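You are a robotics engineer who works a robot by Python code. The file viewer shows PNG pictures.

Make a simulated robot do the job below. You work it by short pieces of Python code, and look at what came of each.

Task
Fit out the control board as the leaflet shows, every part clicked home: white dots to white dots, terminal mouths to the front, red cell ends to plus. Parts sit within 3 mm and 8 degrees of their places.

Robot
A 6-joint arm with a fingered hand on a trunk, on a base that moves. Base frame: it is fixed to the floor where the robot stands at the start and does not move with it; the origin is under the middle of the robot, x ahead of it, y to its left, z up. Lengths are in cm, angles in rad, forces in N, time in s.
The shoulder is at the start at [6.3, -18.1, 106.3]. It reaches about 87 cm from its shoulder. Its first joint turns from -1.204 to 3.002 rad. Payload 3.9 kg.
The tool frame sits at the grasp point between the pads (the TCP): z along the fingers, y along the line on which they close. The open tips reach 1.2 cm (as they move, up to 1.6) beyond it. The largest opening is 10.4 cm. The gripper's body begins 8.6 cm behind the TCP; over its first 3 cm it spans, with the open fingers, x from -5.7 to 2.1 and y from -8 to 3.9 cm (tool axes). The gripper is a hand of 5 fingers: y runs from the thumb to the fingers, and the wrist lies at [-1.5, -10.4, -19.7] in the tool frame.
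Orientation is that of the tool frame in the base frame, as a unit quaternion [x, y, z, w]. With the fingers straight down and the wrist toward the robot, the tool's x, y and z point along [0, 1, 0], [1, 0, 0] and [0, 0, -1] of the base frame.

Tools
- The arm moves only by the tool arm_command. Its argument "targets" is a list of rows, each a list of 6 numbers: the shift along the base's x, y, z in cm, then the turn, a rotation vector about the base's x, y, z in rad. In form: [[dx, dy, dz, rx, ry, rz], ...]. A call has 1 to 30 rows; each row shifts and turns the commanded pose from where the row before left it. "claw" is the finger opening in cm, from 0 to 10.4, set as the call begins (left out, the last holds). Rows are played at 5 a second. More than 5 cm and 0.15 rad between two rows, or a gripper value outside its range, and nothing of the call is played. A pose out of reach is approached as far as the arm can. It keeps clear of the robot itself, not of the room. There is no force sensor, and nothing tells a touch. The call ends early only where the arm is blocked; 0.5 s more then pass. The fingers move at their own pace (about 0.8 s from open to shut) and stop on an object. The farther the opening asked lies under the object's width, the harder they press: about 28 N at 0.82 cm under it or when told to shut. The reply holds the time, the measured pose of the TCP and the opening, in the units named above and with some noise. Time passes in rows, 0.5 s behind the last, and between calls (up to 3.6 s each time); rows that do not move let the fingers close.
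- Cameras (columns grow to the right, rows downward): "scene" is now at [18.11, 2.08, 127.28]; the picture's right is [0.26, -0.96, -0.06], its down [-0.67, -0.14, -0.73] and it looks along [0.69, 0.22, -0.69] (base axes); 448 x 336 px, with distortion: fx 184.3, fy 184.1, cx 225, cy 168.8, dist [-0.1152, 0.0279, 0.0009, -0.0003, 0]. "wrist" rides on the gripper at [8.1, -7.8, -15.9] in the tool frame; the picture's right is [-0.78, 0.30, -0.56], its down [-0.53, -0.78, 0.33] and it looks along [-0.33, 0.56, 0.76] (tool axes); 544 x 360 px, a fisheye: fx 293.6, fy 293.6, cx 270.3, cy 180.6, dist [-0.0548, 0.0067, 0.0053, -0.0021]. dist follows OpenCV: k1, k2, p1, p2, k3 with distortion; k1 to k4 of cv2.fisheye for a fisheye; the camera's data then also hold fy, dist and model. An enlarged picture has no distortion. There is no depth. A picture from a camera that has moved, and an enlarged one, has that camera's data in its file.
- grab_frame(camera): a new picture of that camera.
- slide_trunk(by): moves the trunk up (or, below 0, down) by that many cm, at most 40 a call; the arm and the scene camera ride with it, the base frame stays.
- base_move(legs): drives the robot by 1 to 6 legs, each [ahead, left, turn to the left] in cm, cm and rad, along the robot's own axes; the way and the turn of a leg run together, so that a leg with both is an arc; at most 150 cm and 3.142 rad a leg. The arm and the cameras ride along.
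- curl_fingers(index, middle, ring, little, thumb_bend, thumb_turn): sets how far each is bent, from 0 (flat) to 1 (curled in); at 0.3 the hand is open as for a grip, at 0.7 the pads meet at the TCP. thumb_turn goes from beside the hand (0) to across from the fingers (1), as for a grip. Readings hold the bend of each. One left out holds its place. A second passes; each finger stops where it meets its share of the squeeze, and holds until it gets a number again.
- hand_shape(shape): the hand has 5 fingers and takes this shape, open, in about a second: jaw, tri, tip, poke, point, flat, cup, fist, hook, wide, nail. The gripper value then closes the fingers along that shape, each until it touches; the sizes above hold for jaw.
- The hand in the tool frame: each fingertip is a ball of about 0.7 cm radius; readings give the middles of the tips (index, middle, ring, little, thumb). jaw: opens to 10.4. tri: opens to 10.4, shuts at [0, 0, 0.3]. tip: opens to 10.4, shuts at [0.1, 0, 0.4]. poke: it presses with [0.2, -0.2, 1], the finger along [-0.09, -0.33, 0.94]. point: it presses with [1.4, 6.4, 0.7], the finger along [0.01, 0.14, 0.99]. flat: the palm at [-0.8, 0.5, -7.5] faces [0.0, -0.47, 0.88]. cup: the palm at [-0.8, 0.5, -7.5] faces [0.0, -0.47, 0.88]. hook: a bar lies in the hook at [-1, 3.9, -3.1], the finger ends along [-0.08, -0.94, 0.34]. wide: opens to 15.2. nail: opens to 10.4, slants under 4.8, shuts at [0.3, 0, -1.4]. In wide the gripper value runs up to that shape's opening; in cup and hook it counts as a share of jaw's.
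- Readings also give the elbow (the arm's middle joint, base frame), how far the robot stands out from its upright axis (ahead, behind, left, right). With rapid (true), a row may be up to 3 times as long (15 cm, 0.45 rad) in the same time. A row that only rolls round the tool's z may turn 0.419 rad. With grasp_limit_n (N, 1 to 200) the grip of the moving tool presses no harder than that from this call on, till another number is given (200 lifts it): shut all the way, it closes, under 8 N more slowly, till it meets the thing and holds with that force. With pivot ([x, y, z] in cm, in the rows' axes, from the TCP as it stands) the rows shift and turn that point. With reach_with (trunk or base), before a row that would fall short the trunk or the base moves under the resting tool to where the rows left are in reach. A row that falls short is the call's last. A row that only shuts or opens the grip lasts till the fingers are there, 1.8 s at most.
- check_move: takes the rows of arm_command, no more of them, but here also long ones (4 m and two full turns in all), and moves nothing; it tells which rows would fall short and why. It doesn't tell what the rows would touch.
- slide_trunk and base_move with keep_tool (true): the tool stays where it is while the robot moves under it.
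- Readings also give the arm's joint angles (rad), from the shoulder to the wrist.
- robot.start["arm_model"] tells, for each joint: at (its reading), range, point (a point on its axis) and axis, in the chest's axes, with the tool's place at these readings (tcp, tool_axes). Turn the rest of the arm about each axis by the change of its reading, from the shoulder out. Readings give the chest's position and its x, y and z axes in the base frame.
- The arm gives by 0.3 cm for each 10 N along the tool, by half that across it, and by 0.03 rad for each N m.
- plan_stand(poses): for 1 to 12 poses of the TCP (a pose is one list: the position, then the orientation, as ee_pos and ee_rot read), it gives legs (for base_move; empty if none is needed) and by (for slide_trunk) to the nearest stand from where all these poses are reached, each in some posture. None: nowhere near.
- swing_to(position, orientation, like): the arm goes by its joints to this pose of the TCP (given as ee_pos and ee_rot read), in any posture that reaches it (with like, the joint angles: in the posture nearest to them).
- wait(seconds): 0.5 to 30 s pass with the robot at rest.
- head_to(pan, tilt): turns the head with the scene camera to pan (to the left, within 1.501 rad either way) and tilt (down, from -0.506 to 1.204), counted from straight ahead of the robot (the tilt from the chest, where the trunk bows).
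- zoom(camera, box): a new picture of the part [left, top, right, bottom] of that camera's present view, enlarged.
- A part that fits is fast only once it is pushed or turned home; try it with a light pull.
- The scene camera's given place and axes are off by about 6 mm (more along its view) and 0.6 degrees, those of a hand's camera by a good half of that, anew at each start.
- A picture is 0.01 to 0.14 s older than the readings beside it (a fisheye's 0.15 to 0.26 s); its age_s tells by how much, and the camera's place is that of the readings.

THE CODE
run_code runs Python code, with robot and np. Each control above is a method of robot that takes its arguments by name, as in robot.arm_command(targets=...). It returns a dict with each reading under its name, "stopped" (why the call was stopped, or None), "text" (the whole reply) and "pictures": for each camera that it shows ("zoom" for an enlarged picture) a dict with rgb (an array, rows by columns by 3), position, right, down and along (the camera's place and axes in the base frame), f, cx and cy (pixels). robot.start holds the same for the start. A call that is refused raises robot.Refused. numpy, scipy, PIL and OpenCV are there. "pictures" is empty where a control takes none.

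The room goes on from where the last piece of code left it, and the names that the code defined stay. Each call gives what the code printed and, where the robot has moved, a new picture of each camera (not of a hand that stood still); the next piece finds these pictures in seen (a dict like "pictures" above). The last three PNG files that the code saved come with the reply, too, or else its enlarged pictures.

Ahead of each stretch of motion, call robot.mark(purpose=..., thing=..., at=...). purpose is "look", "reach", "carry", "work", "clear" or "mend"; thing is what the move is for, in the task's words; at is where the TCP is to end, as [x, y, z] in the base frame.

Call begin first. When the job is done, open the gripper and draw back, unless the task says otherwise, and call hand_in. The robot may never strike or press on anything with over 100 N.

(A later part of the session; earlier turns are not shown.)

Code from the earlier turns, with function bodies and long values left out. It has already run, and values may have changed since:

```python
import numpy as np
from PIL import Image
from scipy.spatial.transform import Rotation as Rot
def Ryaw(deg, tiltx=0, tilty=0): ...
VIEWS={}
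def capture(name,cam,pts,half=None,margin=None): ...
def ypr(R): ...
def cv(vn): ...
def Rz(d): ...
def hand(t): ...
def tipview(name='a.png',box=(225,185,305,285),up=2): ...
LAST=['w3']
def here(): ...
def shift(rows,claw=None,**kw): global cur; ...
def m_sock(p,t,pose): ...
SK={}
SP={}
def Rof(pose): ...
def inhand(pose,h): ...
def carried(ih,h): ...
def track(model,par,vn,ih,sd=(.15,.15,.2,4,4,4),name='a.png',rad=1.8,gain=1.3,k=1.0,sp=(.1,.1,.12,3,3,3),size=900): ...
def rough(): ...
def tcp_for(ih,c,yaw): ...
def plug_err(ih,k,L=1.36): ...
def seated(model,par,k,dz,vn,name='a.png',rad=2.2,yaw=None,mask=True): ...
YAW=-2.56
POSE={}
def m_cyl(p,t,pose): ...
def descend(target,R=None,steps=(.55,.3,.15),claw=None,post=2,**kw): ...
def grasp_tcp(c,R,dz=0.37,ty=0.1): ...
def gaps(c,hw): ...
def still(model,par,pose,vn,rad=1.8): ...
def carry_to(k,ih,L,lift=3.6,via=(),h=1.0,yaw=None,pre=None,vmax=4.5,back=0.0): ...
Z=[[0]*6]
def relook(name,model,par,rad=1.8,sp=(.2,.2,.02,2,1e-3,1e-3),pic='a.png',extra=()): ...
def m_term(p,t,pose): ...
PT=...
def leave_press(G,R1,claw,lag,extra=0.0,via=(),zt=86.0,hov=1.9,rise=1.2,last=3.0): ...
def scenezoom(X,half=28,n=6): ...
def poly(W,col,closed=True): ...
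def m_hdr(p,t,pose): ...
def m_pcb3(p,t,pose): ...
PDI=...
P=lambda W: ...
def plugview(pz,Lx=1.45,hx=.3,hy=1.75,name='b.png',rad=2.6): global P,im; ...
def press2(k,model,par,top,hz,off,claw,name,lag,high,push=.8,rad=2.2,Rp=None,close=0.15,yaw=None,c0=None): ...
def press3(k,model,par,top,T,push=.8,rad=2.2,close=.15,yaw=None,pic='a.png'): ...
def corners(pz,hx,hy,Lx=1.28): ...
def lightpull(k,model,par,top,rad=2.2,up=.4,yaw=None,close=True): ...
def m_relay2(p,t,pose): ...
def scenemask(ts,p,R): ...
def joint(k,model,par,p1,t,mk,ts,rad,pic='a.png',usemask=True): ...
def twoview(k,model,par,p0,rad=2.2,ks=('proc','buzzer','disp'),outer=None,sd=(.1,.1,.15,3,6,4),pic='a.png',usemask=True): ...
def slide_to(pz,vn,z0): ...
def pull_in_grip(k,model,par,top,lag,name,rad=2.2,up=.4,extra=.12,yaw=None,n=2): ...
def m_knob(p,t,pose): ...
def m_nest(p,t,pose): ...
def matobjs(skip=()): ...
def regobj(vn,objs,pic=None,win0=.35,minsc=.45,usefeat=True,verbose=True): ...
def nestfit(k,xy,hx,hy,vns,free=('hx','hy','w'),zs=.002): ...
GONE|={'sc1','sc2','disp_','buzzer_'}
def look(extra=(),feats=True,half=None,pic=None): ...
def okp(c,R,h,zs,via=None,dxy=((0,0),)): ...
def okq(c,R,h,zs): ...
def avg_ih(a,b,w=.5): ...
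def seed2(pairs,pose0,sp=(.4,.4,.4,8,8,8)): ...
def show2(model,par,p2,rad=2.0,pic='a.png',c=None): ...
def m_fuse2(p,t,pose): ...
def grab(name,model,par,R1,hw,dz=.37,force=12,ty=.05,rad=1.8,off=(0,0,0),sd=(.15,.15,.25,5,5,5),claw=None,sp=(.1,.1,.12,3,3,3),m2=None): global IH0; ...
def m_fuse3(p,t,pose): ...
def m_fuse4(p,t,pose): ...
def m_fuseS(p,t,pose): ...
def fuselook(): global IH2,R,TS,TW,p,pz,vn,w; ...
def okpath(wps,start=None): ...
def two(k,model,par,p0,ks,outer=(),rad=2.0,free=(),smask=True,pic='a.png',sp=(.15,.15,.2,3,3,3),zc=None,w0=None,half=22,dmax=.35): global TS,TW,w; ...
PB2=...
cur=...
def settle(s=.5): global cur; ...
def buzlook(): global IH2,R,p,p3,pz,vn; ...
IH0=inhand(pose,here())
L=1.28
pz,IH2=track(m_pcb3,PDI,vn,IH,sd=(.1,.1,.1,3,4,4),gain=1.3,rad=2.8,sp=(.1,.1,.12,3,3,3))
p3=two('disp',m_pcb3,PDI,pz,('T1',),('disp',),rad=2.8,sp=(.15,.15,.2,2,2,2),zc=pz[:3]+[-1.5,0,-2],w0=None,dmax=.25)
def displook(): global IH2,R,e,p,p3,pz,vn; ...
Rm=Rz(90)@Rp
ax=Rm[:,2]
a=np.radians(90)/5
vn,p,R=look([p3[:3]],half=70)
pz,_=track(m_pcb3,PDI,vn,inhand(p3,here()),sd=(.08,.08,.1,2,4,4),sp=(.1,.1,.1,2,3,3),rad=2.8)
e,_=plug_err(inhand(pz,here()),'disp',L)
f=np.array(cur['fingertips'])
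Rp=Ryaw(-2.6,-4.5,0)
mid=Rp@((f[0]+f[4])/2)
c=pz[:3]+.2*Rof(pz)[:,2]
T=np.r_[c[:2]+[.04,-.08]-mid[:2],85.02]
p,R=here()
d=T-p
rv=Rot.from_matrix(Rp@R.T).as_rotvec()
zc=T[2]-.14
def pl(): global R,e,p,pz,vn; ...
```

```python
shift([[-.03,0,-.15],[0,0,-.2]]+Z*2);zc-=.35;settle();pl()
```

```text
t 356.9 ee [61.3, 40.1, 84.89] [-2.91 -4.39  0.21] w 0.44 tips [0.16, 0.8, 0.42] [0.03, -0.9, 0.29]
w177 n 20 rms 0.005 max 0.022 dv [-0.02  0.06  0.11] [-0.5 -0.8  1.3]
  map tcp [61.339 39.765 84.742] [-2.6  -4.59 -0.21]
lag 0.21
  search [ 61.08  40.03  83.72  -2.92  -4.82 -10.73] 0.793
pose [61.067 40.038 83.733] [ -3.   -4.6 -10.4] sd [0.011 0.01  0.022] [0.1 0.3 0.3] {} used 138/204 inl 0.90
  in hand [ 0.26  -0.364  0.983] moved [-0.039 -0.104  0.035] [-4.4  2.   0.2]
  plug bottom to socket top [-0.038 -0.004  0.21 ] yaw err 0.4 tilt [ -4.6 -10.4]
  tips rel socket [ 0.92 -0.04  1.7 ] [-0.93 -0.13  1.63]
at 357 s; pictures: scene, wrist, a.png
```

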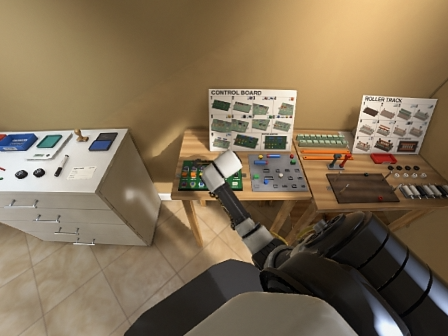

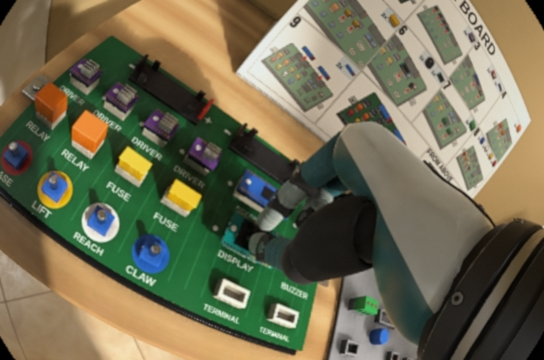

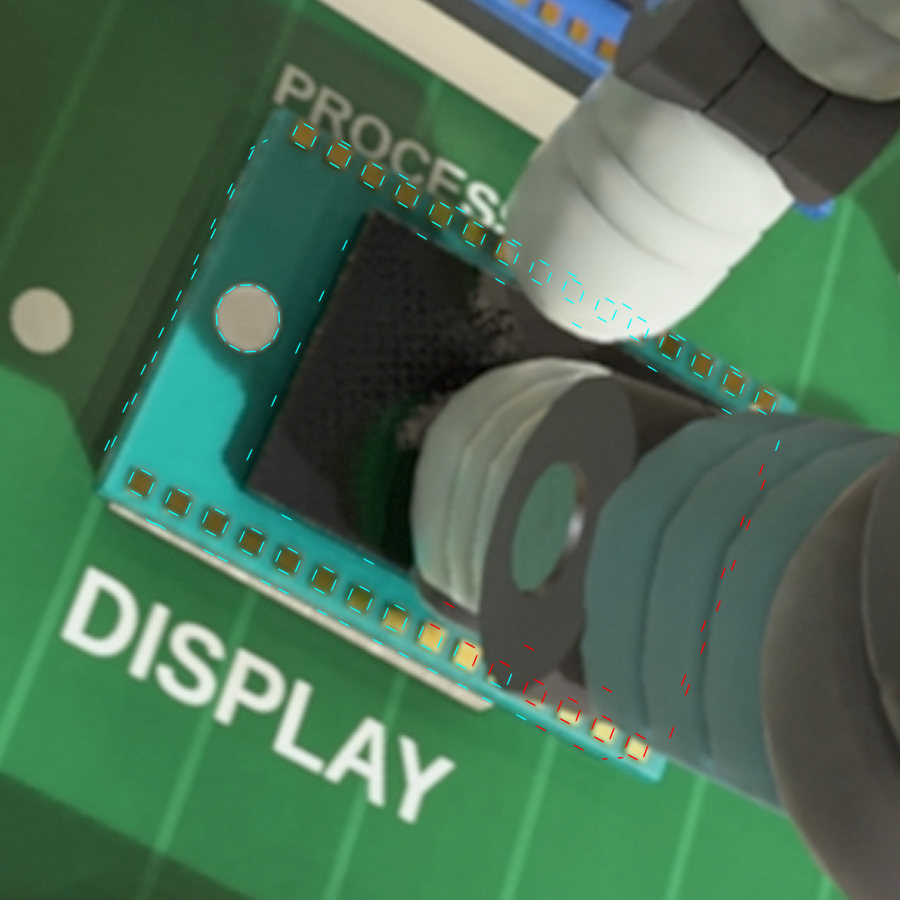

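```python
shift([[.1,-.03,-.04],[.1,-.03,-.05],[.1,-.03,-.05]]+Z*2);zc-=.14;settle();pl()
def corner(pz):
    C=np.array([[sx*.555,sy*1.15,-L] for sx,sy in((1,1),(1,-1),(-1,-1),(-1,1))])@Rof(pz).T+pz[:3]-SK['disp'][:3]
    print('  plug corners (rear-left, rear-right, front-right, front-left)',(C@Rz(YAW)).round(2).tolist())
corner(pz)
```

```text
t 358.8 ee [61.5, 40.06, 84.87] [-2.83 -4.3   0.3 ] w 0.56 tips [0.16, 0.8, 0.42] [-0.01, -1.24, 0.29]
w178 n 18 rms 0.005 max 0.014 dv [0.05 0.06 0.07] [-0.  -1.2 -2. ]
  map tcp [61.563 39.722 84.738] [-2.62 -4.52 -0.18]
lag 0.35
  search [ 61.06  40.01  83.7   -2.98  -4.85 -11.53] 0.878
pose [61.052 40.023 83.712] [ -2.9  -4.4 -11.5] sd [0.011 0.011 0.023] [0.1 0.3 0.3] {} used 155/204 inl 0.81
  in hand [ 0.277 -0.603  0.982] moved [-0.016 -0.016  0.02 ] [-1.1  0.3 -0.1]
  plug bottom to socket top [-0.048  0.006  0.226] yaw err 0.4 tilt [ -4.4 -11.5]
  tips rel socket [ 1.14 -0.09  1.7 ] [-0.91 -0.16  1.66]
  plug corners (rear-left, rear-right, front-right, front-left) [[0.61, 1.14, -0.19], [0.58, -1.15, -0.04], [-0.51, -1.15, -0.26], [-0.48, 1.14, -0.41]]
at 359 s; pictures: scene, wrist, a.png
```

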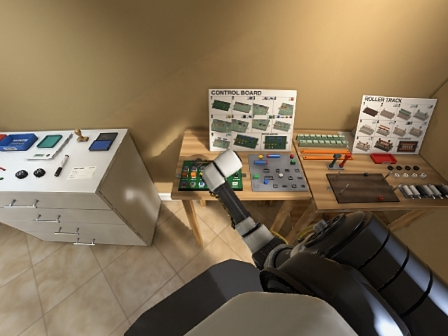

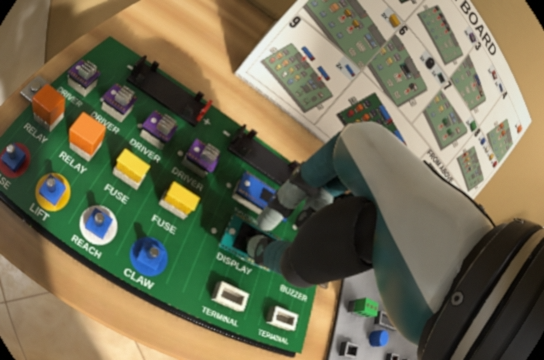

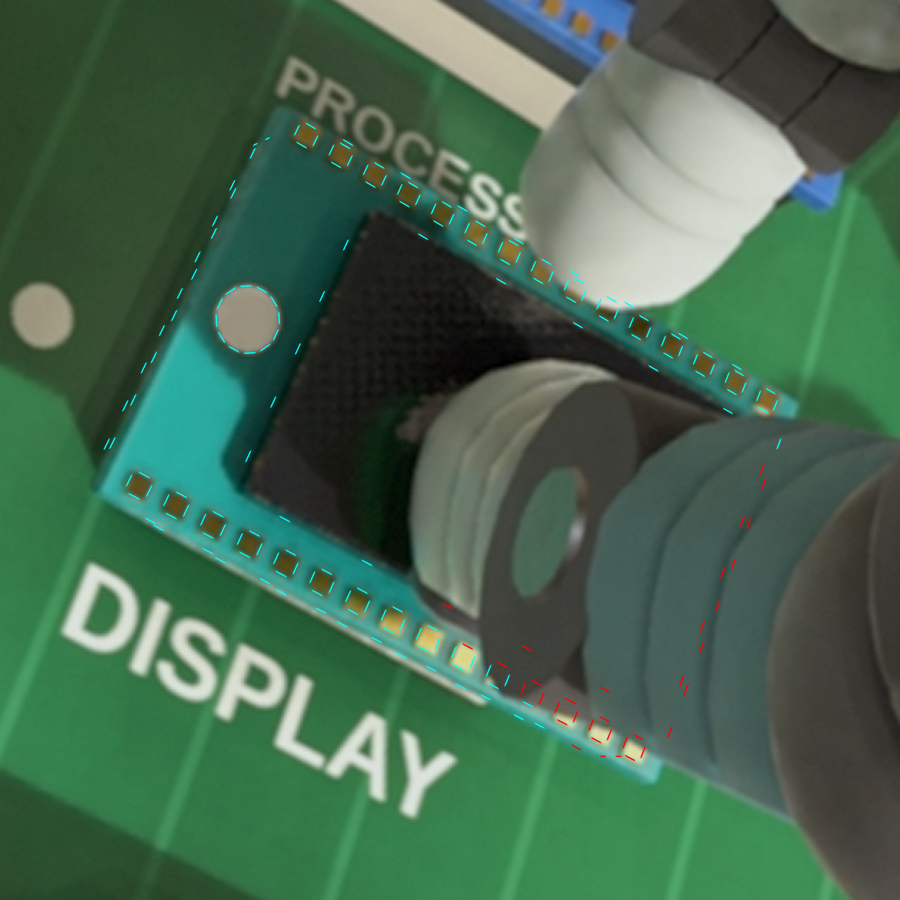

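```python
p,R=here();Rp=Ryaw(-2.6,3,0);mid=Rp@np.array([.07,-.05,.33])
T=np.r_[np.array([60.98,39.93])-mid[:2],85.25];d=T-p;rv=Rot.from_matrix(Rp@R.T).as_rotvec()
robot.mark(purpose='mend',thing='display',at=(T+[.26,0,-.7]).tolist())
shift([[-.1,0,.4],[0,0,.45],np.r_[d[0]+.1,d[1],d[2]+.35-.85,rv]]+Z*2,claw=.3);zc=T[2];settle();pl();corner(pz)
```

```text
t 360.5 ee [61.09, 40.24, 85.28] [-3.01  3.48  0.33] w 0.45 tips [0.13, 0.92, 0.4] [0.02, -0.84, 0.36]
w179 n 19 rms 0.004 max 0.012 dv [0.06 0.22 0.08] [ 0.6  0.2 -0.4]
  map tcp [61.124 39.8   85.162] [-2.66  3.17  0.11]
lag -0.09
  search [ 61.03  40.05  83.81  -3.19  -4.75 -10.11] 0.772
pose [61.045 40.034 83.763] [ -3.1  -5.1 -10.5] sd [0.01  0.011 0.025] [0.1 0.3 0.4] {} used 138/204 inl 0.82
  in hand [ 0.23  -0.011  1.402] moved [ 0.011 -0.01  -0.05 ] [ 1.  -0.7  0.4]
  plug bottom to socket top [-0.019  0.012  0.178] yaw err 0.6 tilt [ -5.1 -10.5]
  tips rel socket [ 0.77 -0.04  2.02] [-0.99 -0.07  2.16]
  plug corners (rear-left, rear-right, front-right, front-left) [[0.58, 1.13, -0.16], [0.54, -1.16, 0.02], [-0.55, -1.16, -0.19], [-0.51, 1.14, -0.37]]
at 361 s; pictures: scene, wrist, a.png
```

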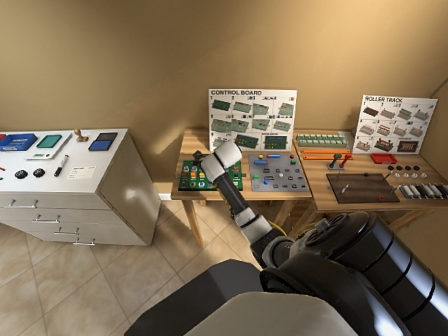

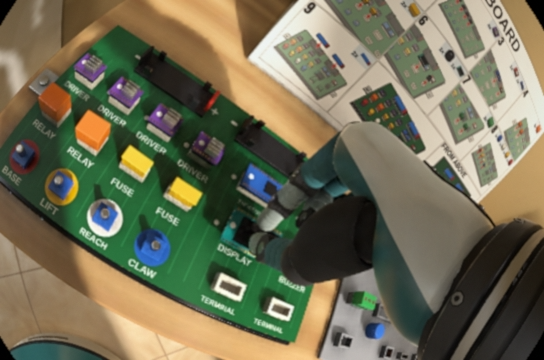

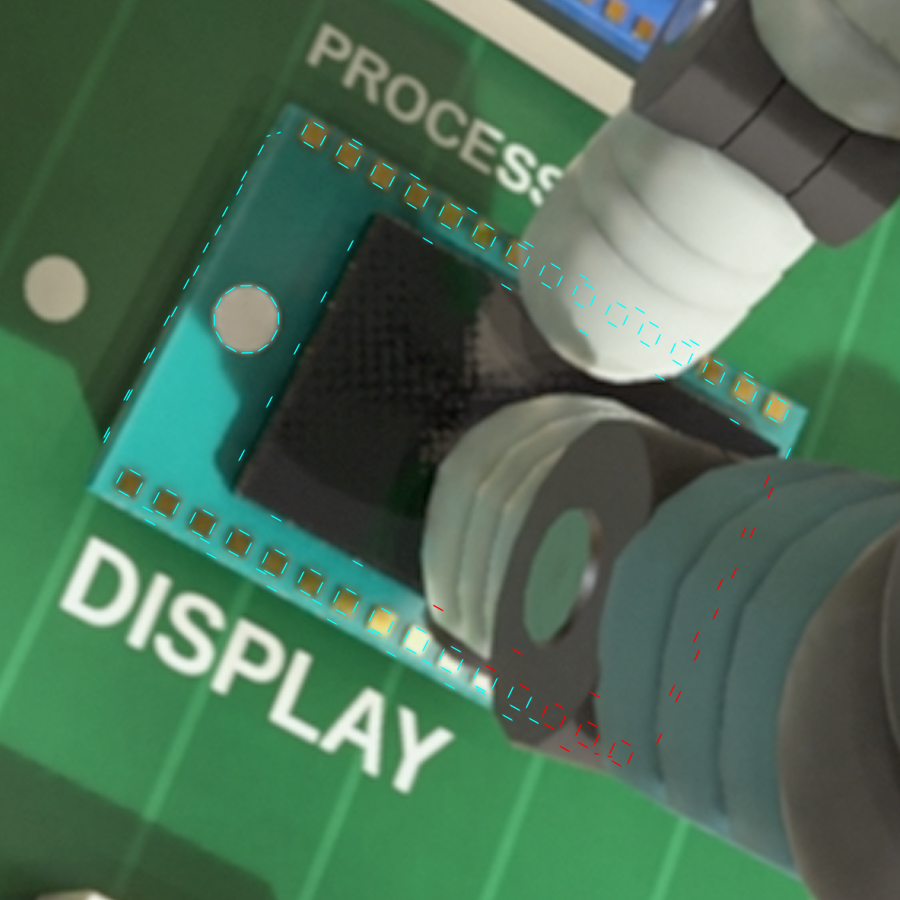

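```python
zc=p[2]
shift([[-.03,0,-.25],[.06,0,-.15],[.06,0,-.15]]+Z*2);zc-=.55;settle();pl();corner(pz)
```

```text
t 362.3 ee [61.36, 40.16, 84.9] [-2.93  3.23  0.57] w 0.25 tips [0.15, 0.78, 0.44] [0.02, -0.84, 0.36]
w180 n 17 rms 0.004 max 0.012 dv [0.15 0.03 0.09] [ 0.7 -0.1 -0.6]
  map tcp [61.262 39.803 84.787] [-2.68  3.03  0.1 ]
lag 0.18
  search [61.14 40.09 83.77 -2.43 -6.04 -6.85] 0.755
pose [61.139 40.09  83.777] [-2.7 -6.4 -6.2] sd [0.011 0.011 0.027] [0.1 0.3 0.4] {} used 131/204 inl 0.85
  in hand [ 0.282 -0.083  1.016] moved [ 0.061  0.09  -0.019] [ 4.3 -1.5 -0.1]
  plug bottom to socket top [-0.016 -0.016  0.175] yaw err 0.1 tilt [-6.4 -6.2]
  tips rel socket [ 0.87 -0.11  1.66] [-0.85 -0.07  1.78]
  plug corners (rear-left, rear-right, front-right, front-left) [[0.58, 1.16, -0.23], [0.56, -1.12, 0.01], [-0.55, -1.13, -0.12], [-0.53, 1.16, -0.36]]
at 363 s; pictures: scene, wrist, a.png
```

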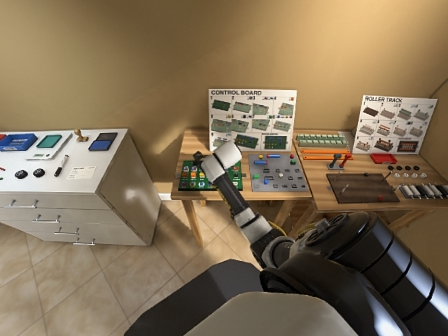

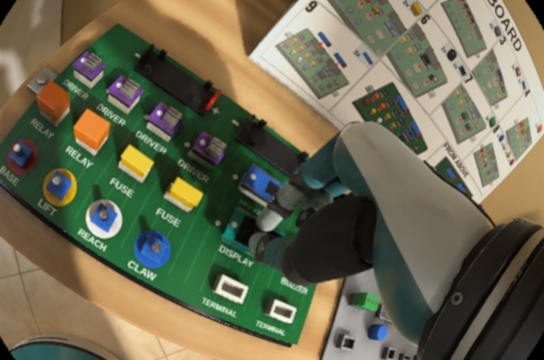

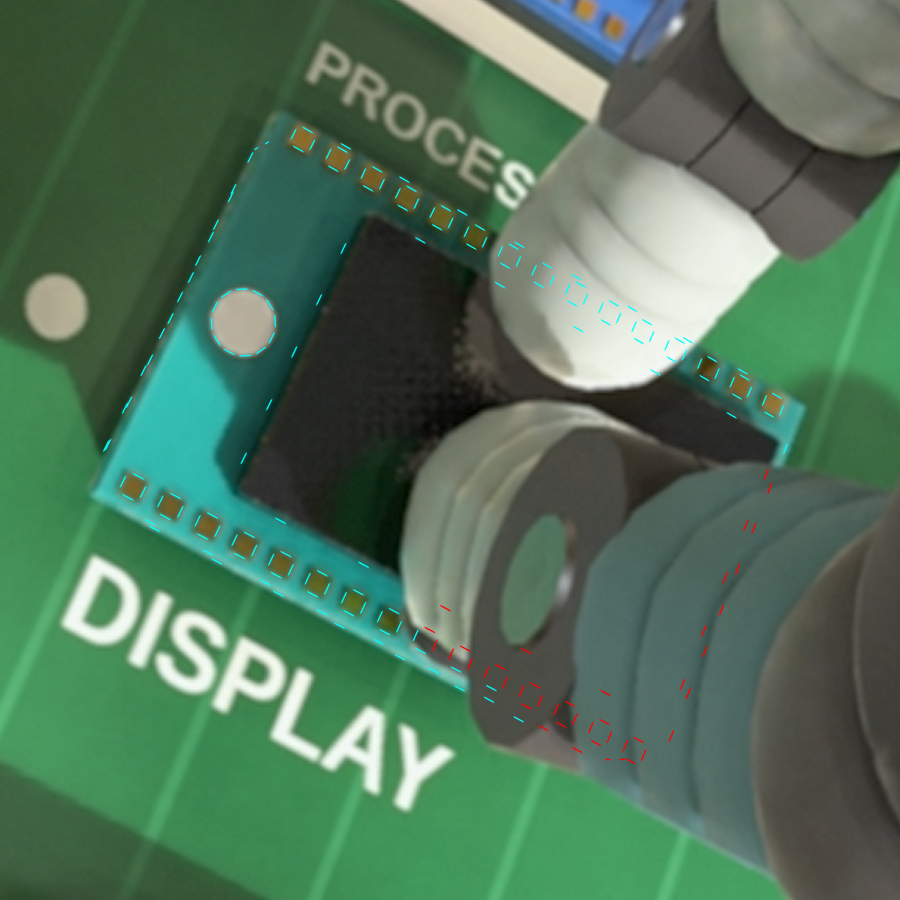

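```python
shift([[.05,-.13,-.04],[.05,-.13,-.04]]+Z*2);zc-=.08;settle();pl();corner(pz)
```

```text
t 363.6 ee [61.42, 39.79, 84.81] [-2.86  3.39  0.73] w 0.34 tips [0.06, 0.89, 0.39] [0.02, -0.84, 0.36]
w181 n 17 rms 0.008 max 0.035 dv [0.1  0.07 0.08] [0.3 0.4 2. ]
  map tcp [61.361 39.538 84.685] [-2.64  3.04  0.18]
lag 0.15
  search [61.23 39.9  83.83 -3.68  3.39 -1.01] 0.66
pose [61.266 39.861 83.733] [-3.7  3.3 -1.4] sd [0.01  0.011 0.025] [0.1 0.2 0.2] {} used 132/204 inl 0.82
  in hand [ 0.317 -0.06   0.957] moved [-0.223  0.14   0.036] [5.2 9.6 0.3]
  plug bottom to socket top [-0.037 -0.004  0.232] yaw err 1.2 tilt [ 3.3 -1.4]
  tips rel socket [ 0.97 -0.37  1.56] [-0.75 -0.33  1.68]
  plug corners (rear-left, rear-right, front-right, front-left) [[0.61, 1.14, -0.15], [0.57, -1.15, -0.29], [-0.54, -1.13, -0.31], [-0.49, 1.16, -0.17]]
at 364 s; pictures: scene, wrist, a.png
```

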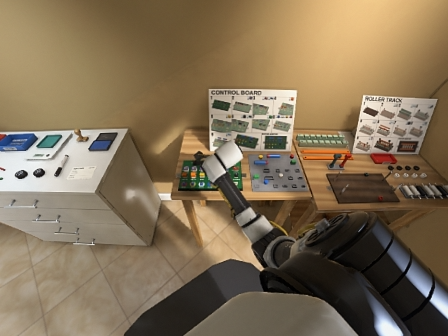

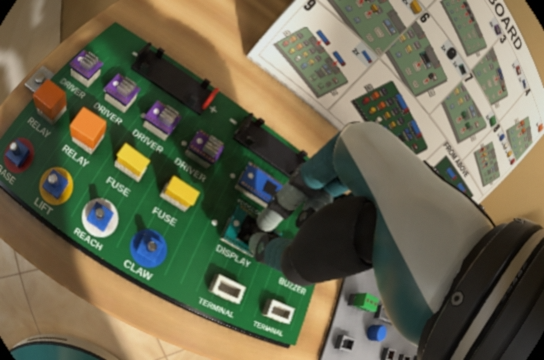

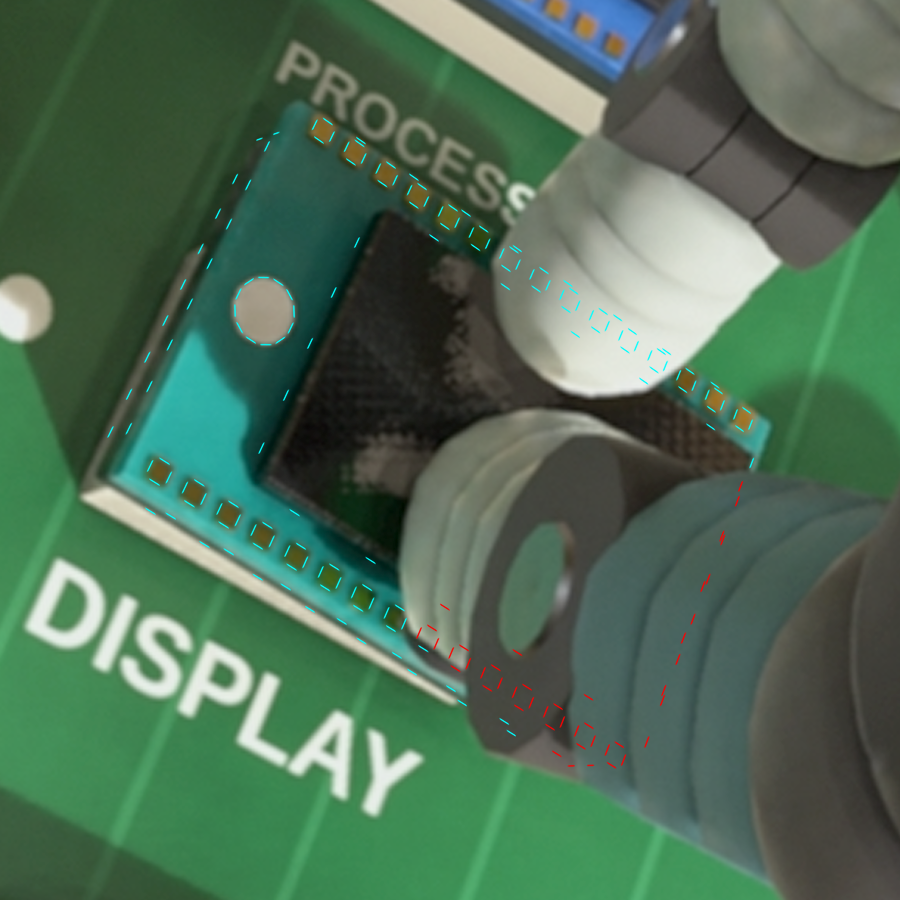

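```python
robot.mark(purpose='work',thing='display',at=(p+[0,.1,-.45]).tolist())
shift([[0.02,.1,-.1],[0,.04,-.15],[0,0,-.2]]+Z*2);zc-=.45;settle();pl();corner(pz)
```

```text
t 365.6 ee [61.29, 39.99, 84.79] [-3.02  2.98  0.65] w 0.2 tips [0.14, 0.94, 0.52] [0.02, -0.84, 0.36]
w182 n 18 rms 0.006 max 0.020 dv [ 0.01  0.09 -0.04] [ 0.8 -1.4  1. ]
  map tcp [61.399 39.65  84.496] [-2.64  2.85  0.22]
lag 0.41
  search [61.32 39.95 83.69 -2.68  0.45  1.42] 0.667
pose [61.342 39.926 83.637] [-2.7  0.3  1.2] sd [0.011 0.012 0.028] [0.1 0.2 0.3] {} used 119/204 inl 0.87
  in hand [ 0.271 -0.027  0.862] moved [0.067 0.078 0.092] [ 2.4 -3.2 -0.9]
  plug bottom to socket top [-0.056 -0.001  0.33 ] yaw err 0.1 tilt [0.3 1.2]
  tips rel socket [ 1.06 -0.17  1.36] [-0.72 -0.22  1.49]
  plug corners (rear-left, rear-right, front-right, front-left) [[0.61, 1.15, -0.34], [0.61, -1.15, -0.35], [-0.5, -1.15, -0.32], [-0.5, 1.15, -0.31]]
at 366 s; pictures: scene, wrist, a.png
```

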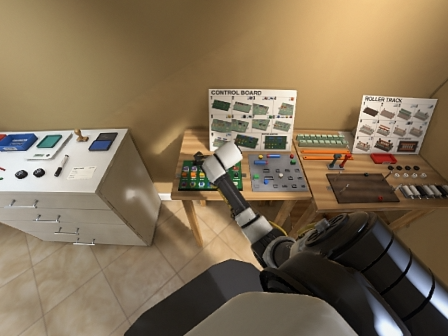

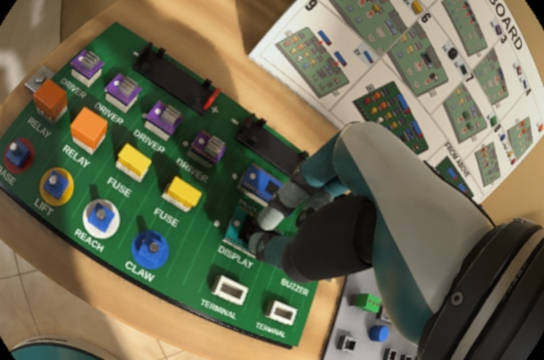

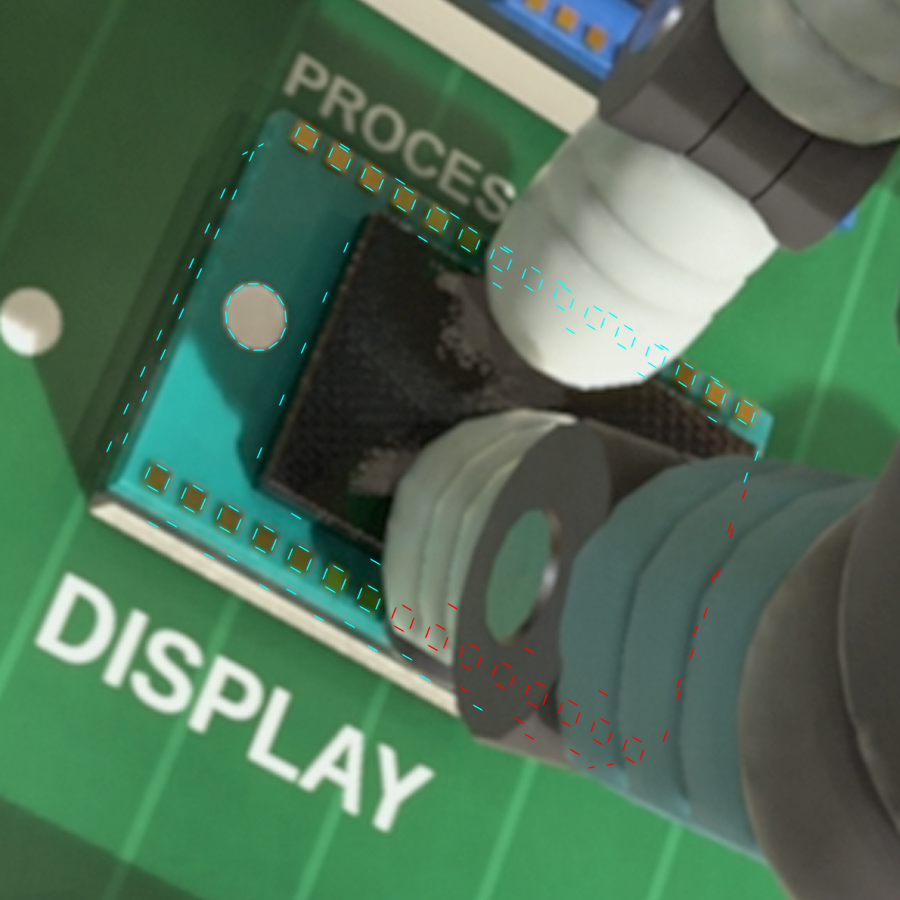

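```python
shift([[-.02,0,-.2],[-.02,0,-.2],[0,0,-.2]]+Z*2);zc-=.6;settle();pl();corner(pz);print(pz[2]-SK['disp'][2])
```

```text
t 367.6 ee [61.34, 39.94, 84.31] [-2.85  2.91  0.56] w 0.63 tips [0.1, 0.81, 0.32] [-0.03, -1.03, 0.25]
w183 n 17 rms 0.004 max 0.011 dv [ 0.14  0.06 -0.09] [-2.5  2.4 -1.7]
  map tcp [61.456 39.589 84.149] [-2.72  2.62  0.18]
lag 0.67
  search [61.28 39.98 83.43 -2.24 -0.09  1.44] 0.679
pose [61.315 39.939 83.33 ] [-2.2  0.2  0.7] sd [0.013 0.014 0.031] [0.1 0.2 0.3] {} used 120/204 inl 0.82
  in hand [ 0.342 -0.12   0.826] moved [ 0.012 -0.014  0.308] [-0.5 -0.1 -0.5]
  plug bottom to socket top [-0.04  -0.011  0.637] yaw err -0.4 tilt [0.2 0.7]
  tips rel socket [ 0.9  -0.33  1.09] [-0.84 -0.32  1.26]
  plug corners (rear-left, rear-right, front-right, front-left) [[0.59, 1.17, -0.64], [0.6, -1.13, -0.65], [-0.51, -1.14, -0.63], [-0.52, 1.16, -0.63]]
0.642869959334476
at 368 s; pictures: scene, wrist, a.png
```

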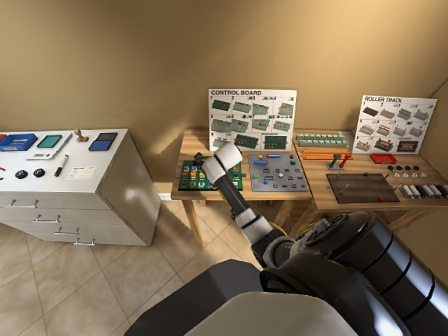

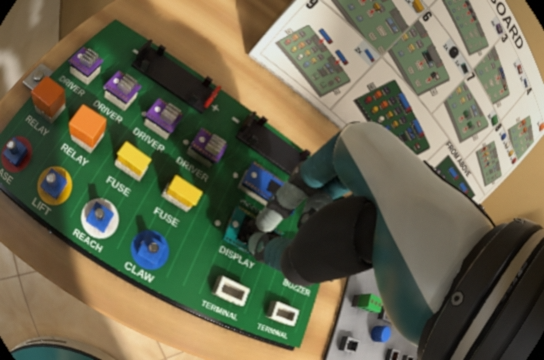

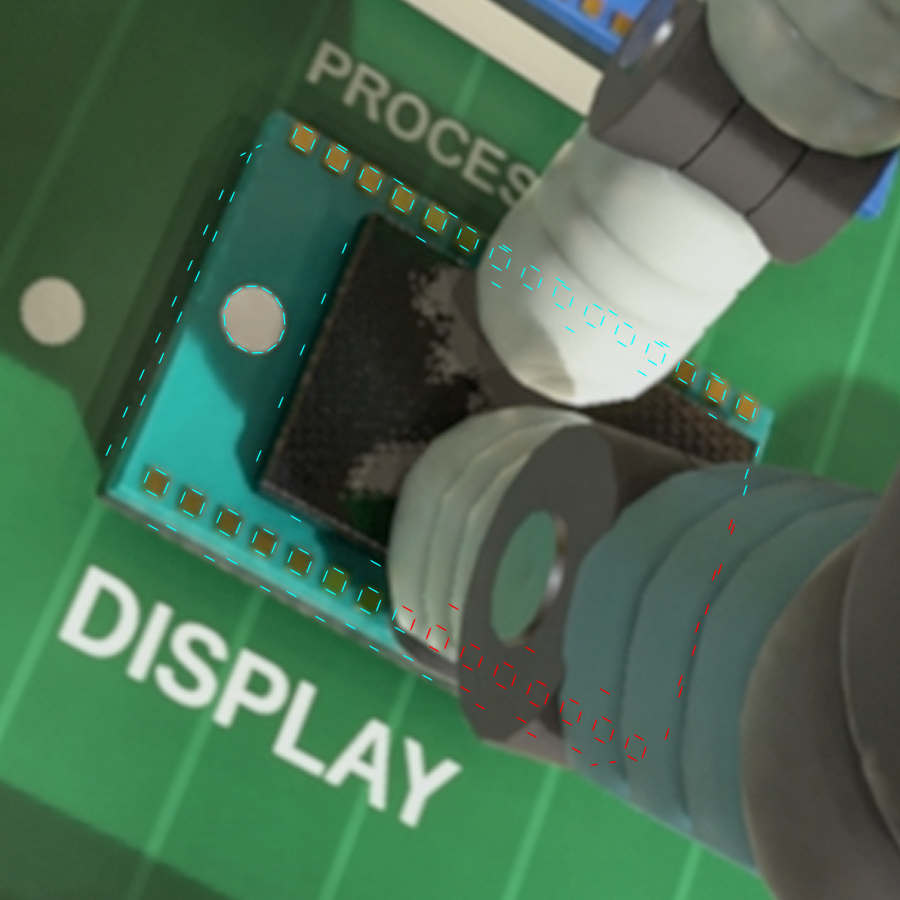

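```python
R1=Ryaw(-2.6);G=grasp_tcp(POSE['term1'][:3],R1,.42,.0);print(POSE['term1'],G)
shift([[0,0,-.15],[0,0,0]])
robot.mark(purpose='reach',thing='first terminal',at=G.tolist())
leave_press(G,R1,2.15,.67+.15,zt=86.0,hov=1.8);settle()
SKIP={'term1'};vn,p,R=look([POSE['term1'][:3],SK['disp'][:3]+[0,0,.7]])
print(p)
```

```text
[ 6.04941168e+01  2.53693800e+01  8.30388383e+01 -2.49999258e+00
 -2.34405584e-03 -1.30890421e-03] [60.49184865 25.31943146 82.7188383 ]
t 369.0 ee [61.34, 39.97, 84.31] [-2.93  2.58  0.55] w 0.52 tips [0.05, 0.72, 0.34] [-0.03, -1.03, 0.25]
t 369.7 ee [61.14, 40.12, 84.39] [-2.93  3.31  0.49] w 0.43 tips [0.18, 0.61, 0.28] [0.05, -0.51, 0.21]
t 371.4 ee [60.14, 25.86, 84.63] [-2.92  0.8   0.34] w 2.14 tips [0.01, 1.78, 0.44] [-0.02, -1.9, 0.29]
  q [-0.17  0.73  0.    1.92  0.23 -1.24  0.91]
w184 dv [0.19 0.14 0.08] [ 0.1 -2.7 -0.1] kblue 0.01 kyellow 0.01 nA 0.00 nR1 0.01 nC 0.01 | tcp [60.232 25.363 84.48 ] [-2.61  0.58 -0.14]
[60.23166498 25.36294419 84.47989365]
at 372 s; pictures: scene, wrist, 4706_zoom.png, 4707_zoom.png, 4708_zoom.png
```

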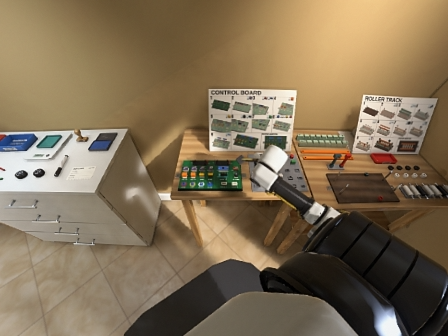

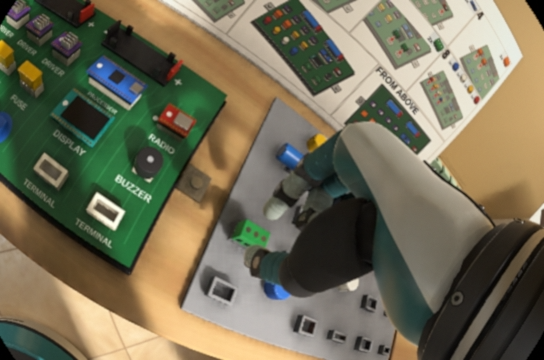

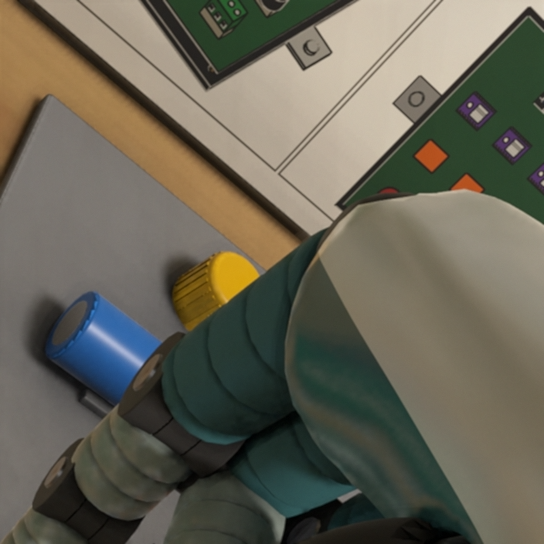

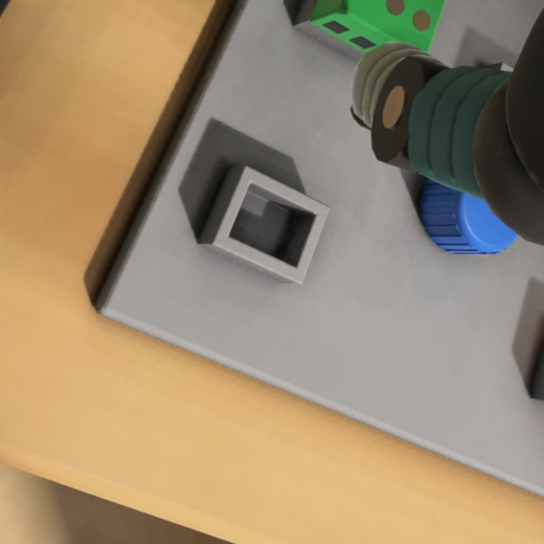

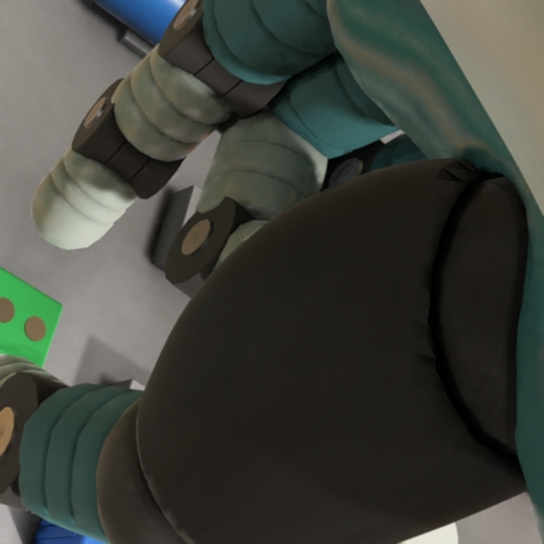

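```python
BOBJ={'sT1':(m_sock,SP['T1'],SK['T1']),'sT2':(m_sock,SP['T2'],SK['T2']),'sbuz':(m_cyl,PB2,np.r_[SK['buzzer'][:2],83.93,0,0,0])}
matobjs0=matobjs
def matobjs(skip=()):
    o=matobjs0(skip)
    if cur['ee_pos'][1]>16:o.update(BOBJ)
    return o
pz=relook('term1',m_term,PT,rad=2.0,extra=[SK['disp'][:3]+[0,0,.7]]);vn=LAST[0]
capture(vn,'wrist',[SK['disp'][:3]+[0,0,.7]],margin=2.8)
q=seated(m_pcb3,PDI,'disp',.68,vn,name='b.png',rad=2.6,mask=False)
```

```text
w185 dv [0.23 0.09 0.04] [-1.1 -4.3  0. ] kblue 0.01 kyellow 0.01 nA 0.00 nR1 0.01 nC 0.00 sT1 0.01 sT2 0.01 sbuz 0.01 | tcp [60.229 25.388 84.52 ] [-2.62  0.68 -0.07]
pose [60.501 25.379 83.045] [-2.3 -0.   0. ] sd [0.007 0.008 0.017] [0.2 0.  0. ] {} used 72/84 inl 0.86
  moved [0.01 0.01 0.01 0.2 ] score 0.93
pose [61.238 39.961 83.393] [-2.7 -0.2 -1.6] sd [0.004 0.003 0.008] [0.1 0.1 0.2] {} used 200/204 inl 0.77
  disp top above socket 0.706  (score 1.22)
at 372 s; pictures: a.png, b.png
```

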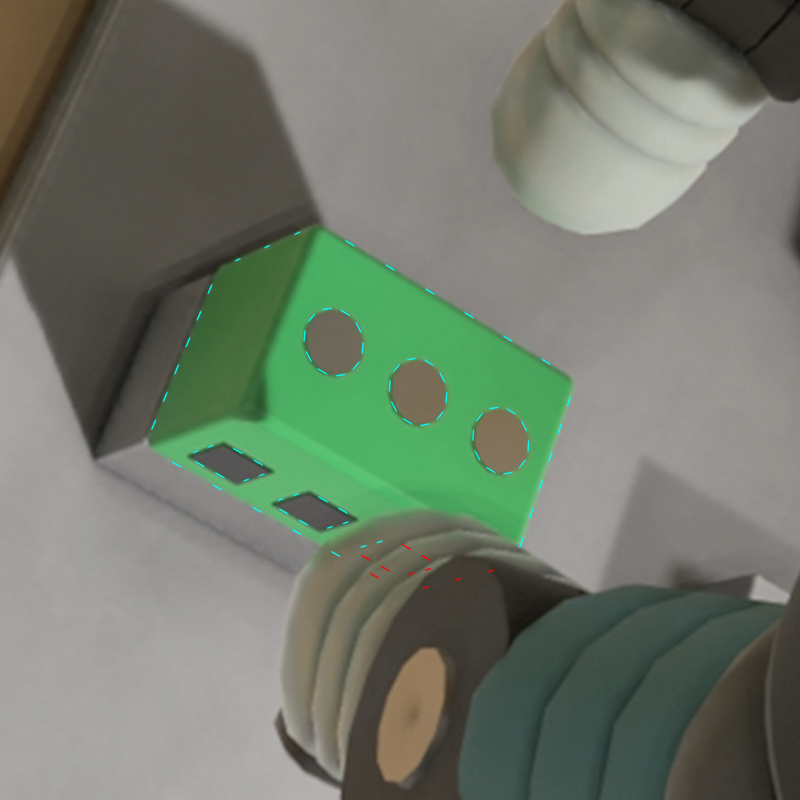

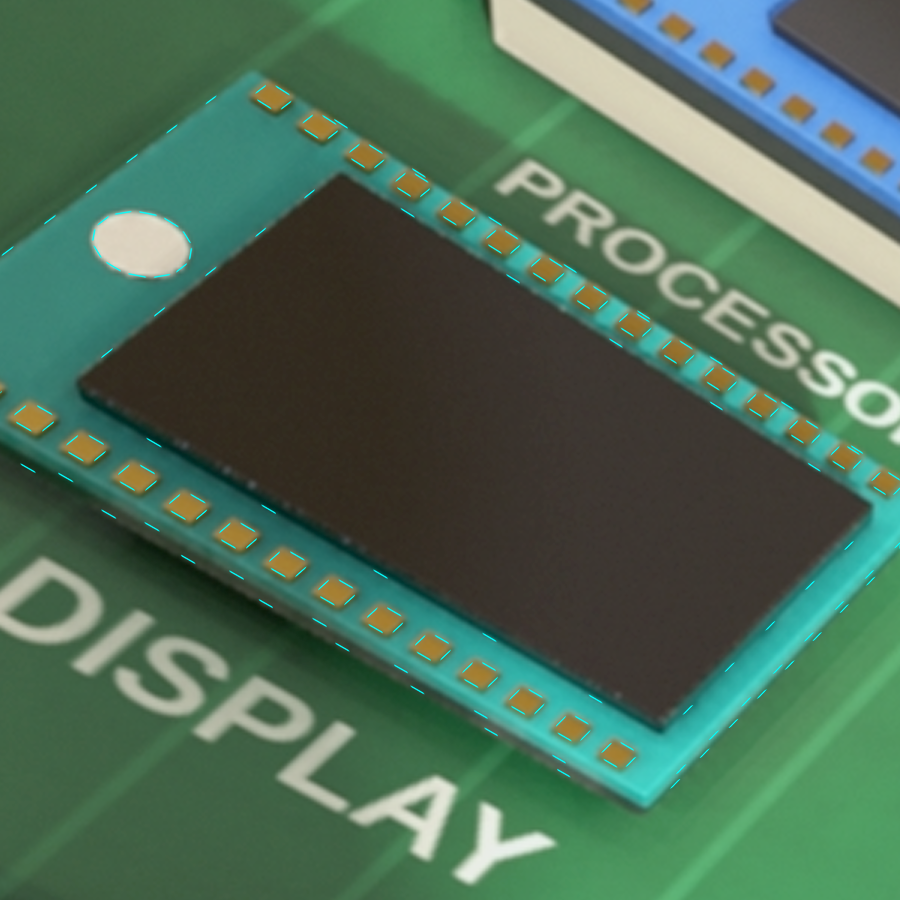

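```python
def grab(name,model,par,R1,hw,dz=.37,force=12,ty=.0,rad=1.8,off=(0,0,0),sd=(.08,.08,.08,3,3,3),claw=None,sp=(.1,.1,.05,3,2,2),tol=None):
    global IH0
    pose=POSE[name];G=grasp_tcp(pose[:3]+off,R1,dz,ty)
    descend(G,R1,(.3,.3,.25,.15),claw=claw);settle()
    vn,p,R=look([pose[:3]]);gaps(pose[:3]-[0,0,dz],hw);print('  off',(p-G).round(2))
    if not still(model,par,pose,vn,rad): tipview('a.png',(205,170,315,290));raise RuntimeError('part moved')
    if tol and abs((R.T@(p-G))[0])>tol:
        d=G-p;shift([[d[0],d[1],0]]+Z);settle();vn,p,R=look([pose[:3]]);gaps(pose[:3]-[0,0,dz],hw)
    ih=IH0=inhand(pose,here());print('  in hand before',ih[0].round(3));shift(Z,claw=0,grasp_limit_n=force);GONE.add(name)
    vn,p,R=look([pose[:3]]);pz,ih=track(model,par,vn,ih,sd=sd,gain=1.3,rad=rad,sp=sp);return ih
G=grasp_tcp(pz[:3],R1,.42,.0);robot.mark(purpose='reach',thing='first terminal',at=G.tolist())
IH=grab('term1',m_term,PT,R1,.676,dz=.42,force=22,rad=2.0)
```

```text
t 373.2 ee [60.43, 25.56, 82.85] [-2.84 -0.01  0.49] w 2.14 tips [0.01, 1.78, 0.44] [-0.02, -1.9, 0.29]
w186 dv [ 0.15  0.06 -0.05] [-0.6 -0.8 -1.9] kwhite 0.02 kblue 0.01 kyellow 0.01 nA 0.01 nR1 0.01 nC 0.00 sT1 0.01 sT2 0.01 sbuz 0.01 | tcp [60.535 25.262 82.804] [-2.63 -0.09 -0.03]
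  part in tool [ 0.12 -0.04  0.18] gap index 0.44 thumb 0.43
  off [ 0.04 -0.07  0.08]
  still? score 0.79 best 0.90 shift [-0.   -0.    0.    0.37  0.38 -0.35]
  in hand before [ 0.115 -0.039 -0.241]
t 375.0 ee [60.48, 25.58, 82.85] [-2.84 -0.01  0.49] w 0.87 tips [0.13, 1.08, 0.49] [0.03, -1.2, 0.27]
w187 dv [ 0.02  0.04 -0.05] [-1.6 -2.9 -2. ] kwhite 0.02 kblue 0.00 kyellow 0.01 nA 0.01 nR1 0.01 nC 0.01 sT1 0.01 sT2 0.01 sbuz 0.01 | tcp [60.577 25.258 82.79 ] [-2.65 -0.11 -0.01]
  search [60.61 25.36 83.09  0.6   1.2   2.3 ] 0.683
pose [60.615 25.357 83.082] [0.4 1.  2.5] sd [0.012 0.013 0.025] [0.2 0.2 0.3] {} used 54/84 inl 0.83
  in hand [ 0.101  0.034 -0.292] moved [-0.015  0.073 -0.051] [ 2.5  1.  -2.7]
at 375 s; pictures: scene, wrist, a.png
```

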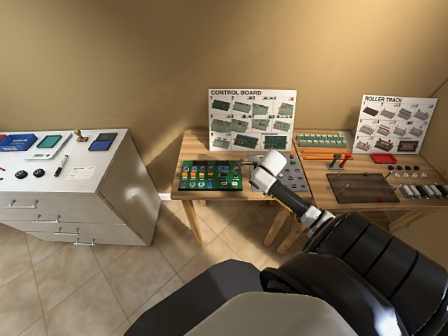

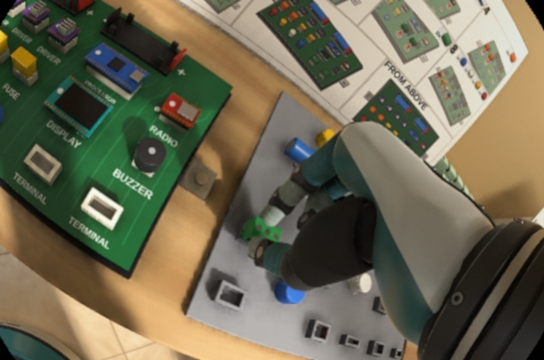

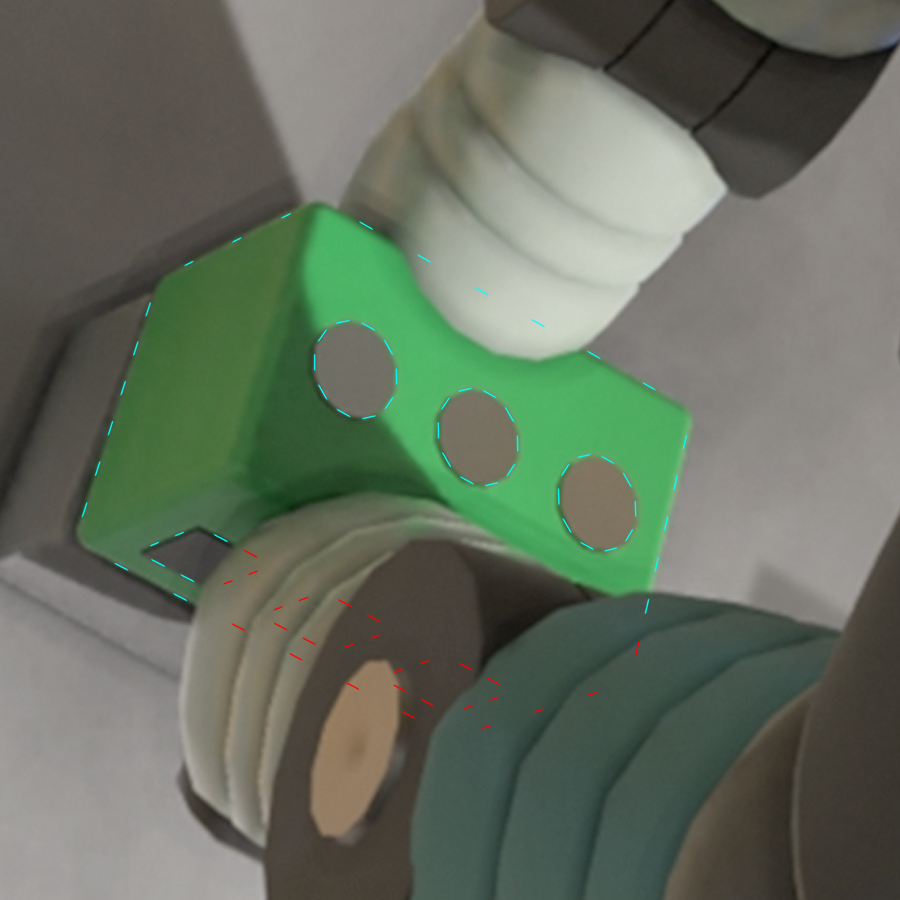

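```python
L=2.0;tp,tR=tcp_for(IH,SK['T1'][:3]+[0,0,L+.6],YAW);print(tp,ypr(tR))
robot.mark(purpose='carry',thing='first terminal',at=tp.tolist())
carry_to('T1',IH,L,lift=3.2,h=.6);settle();SKIP=set();zc=None;KK='T1'
def termlook(pic='a.png',sd=(.08,.08,.06,3,3,3)):
    global vn,p,R,pz,IH2,e
    vn,p,R=look([carried(IH,rough())[:3],SK[KK][:3]])
    if zc:print('lag %.2f'%(p[2]-zc))
    pz,IH2=track(m_term,PT,vn,IH,sd=sd,sp=(.1,.1,.06,3,2,2),rad=2.4,name=pic);e,_=plug_err(IH2,KK,L);print('  top above socket %.2f'%(pz[2]-SK[KK][2]))
termlook()
z=scenezoom(pz[:3]-[0,2,1.5],22,4);Image.fromarray(np.clip(z['rgb'],0,255).astype(np.uint8)).resize((800,600),Image.BICUBIC).save('b.png')
```

```text
[57.22615422 39.70887649 84.9874932 ] [-5.65 -2.53 -1.18]
t 377.4 ee [57.31, 40.26, 85.02] [-5.69 -2.47 -0.85] w 0.87 tips [0.13, 1.08, 0.49] [0.03, -1.2, 0.27]
  q [ 0.1   0.06  0.    1.86 -0.37 -1.39  0.63]
w188 n 17 rms 0.006 max 0.018 dv [0.04 0.03 0.01] [0.1 0.2 0.4]
  map tcp [57.405 39.859 84.926] [-5.37 -2.72 -1.23]
  search [57.42 39.95 85.23 -3.04 -0.82 -1.49] 0.659
pose [57.411 39.96  85.239] [-3.3 -0.9 -0.9] sd [0.012 0.013 0.023] [0.2 0.2 0.3] {} used 54/84 inl 0.93
  in hand [ 0.096  0.012 -0.315] moved [-0.004 -0.022 -0.023] [-0.8 -0.8  1. ]
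  plug bottom to socket top [-0.187 -0.115 -0.561] yaw err 0.7 tilt [-0.9 -0.9]
  top above socket 2.56
at 378 s; pictures: scene, wrist, a.png, b.png
```

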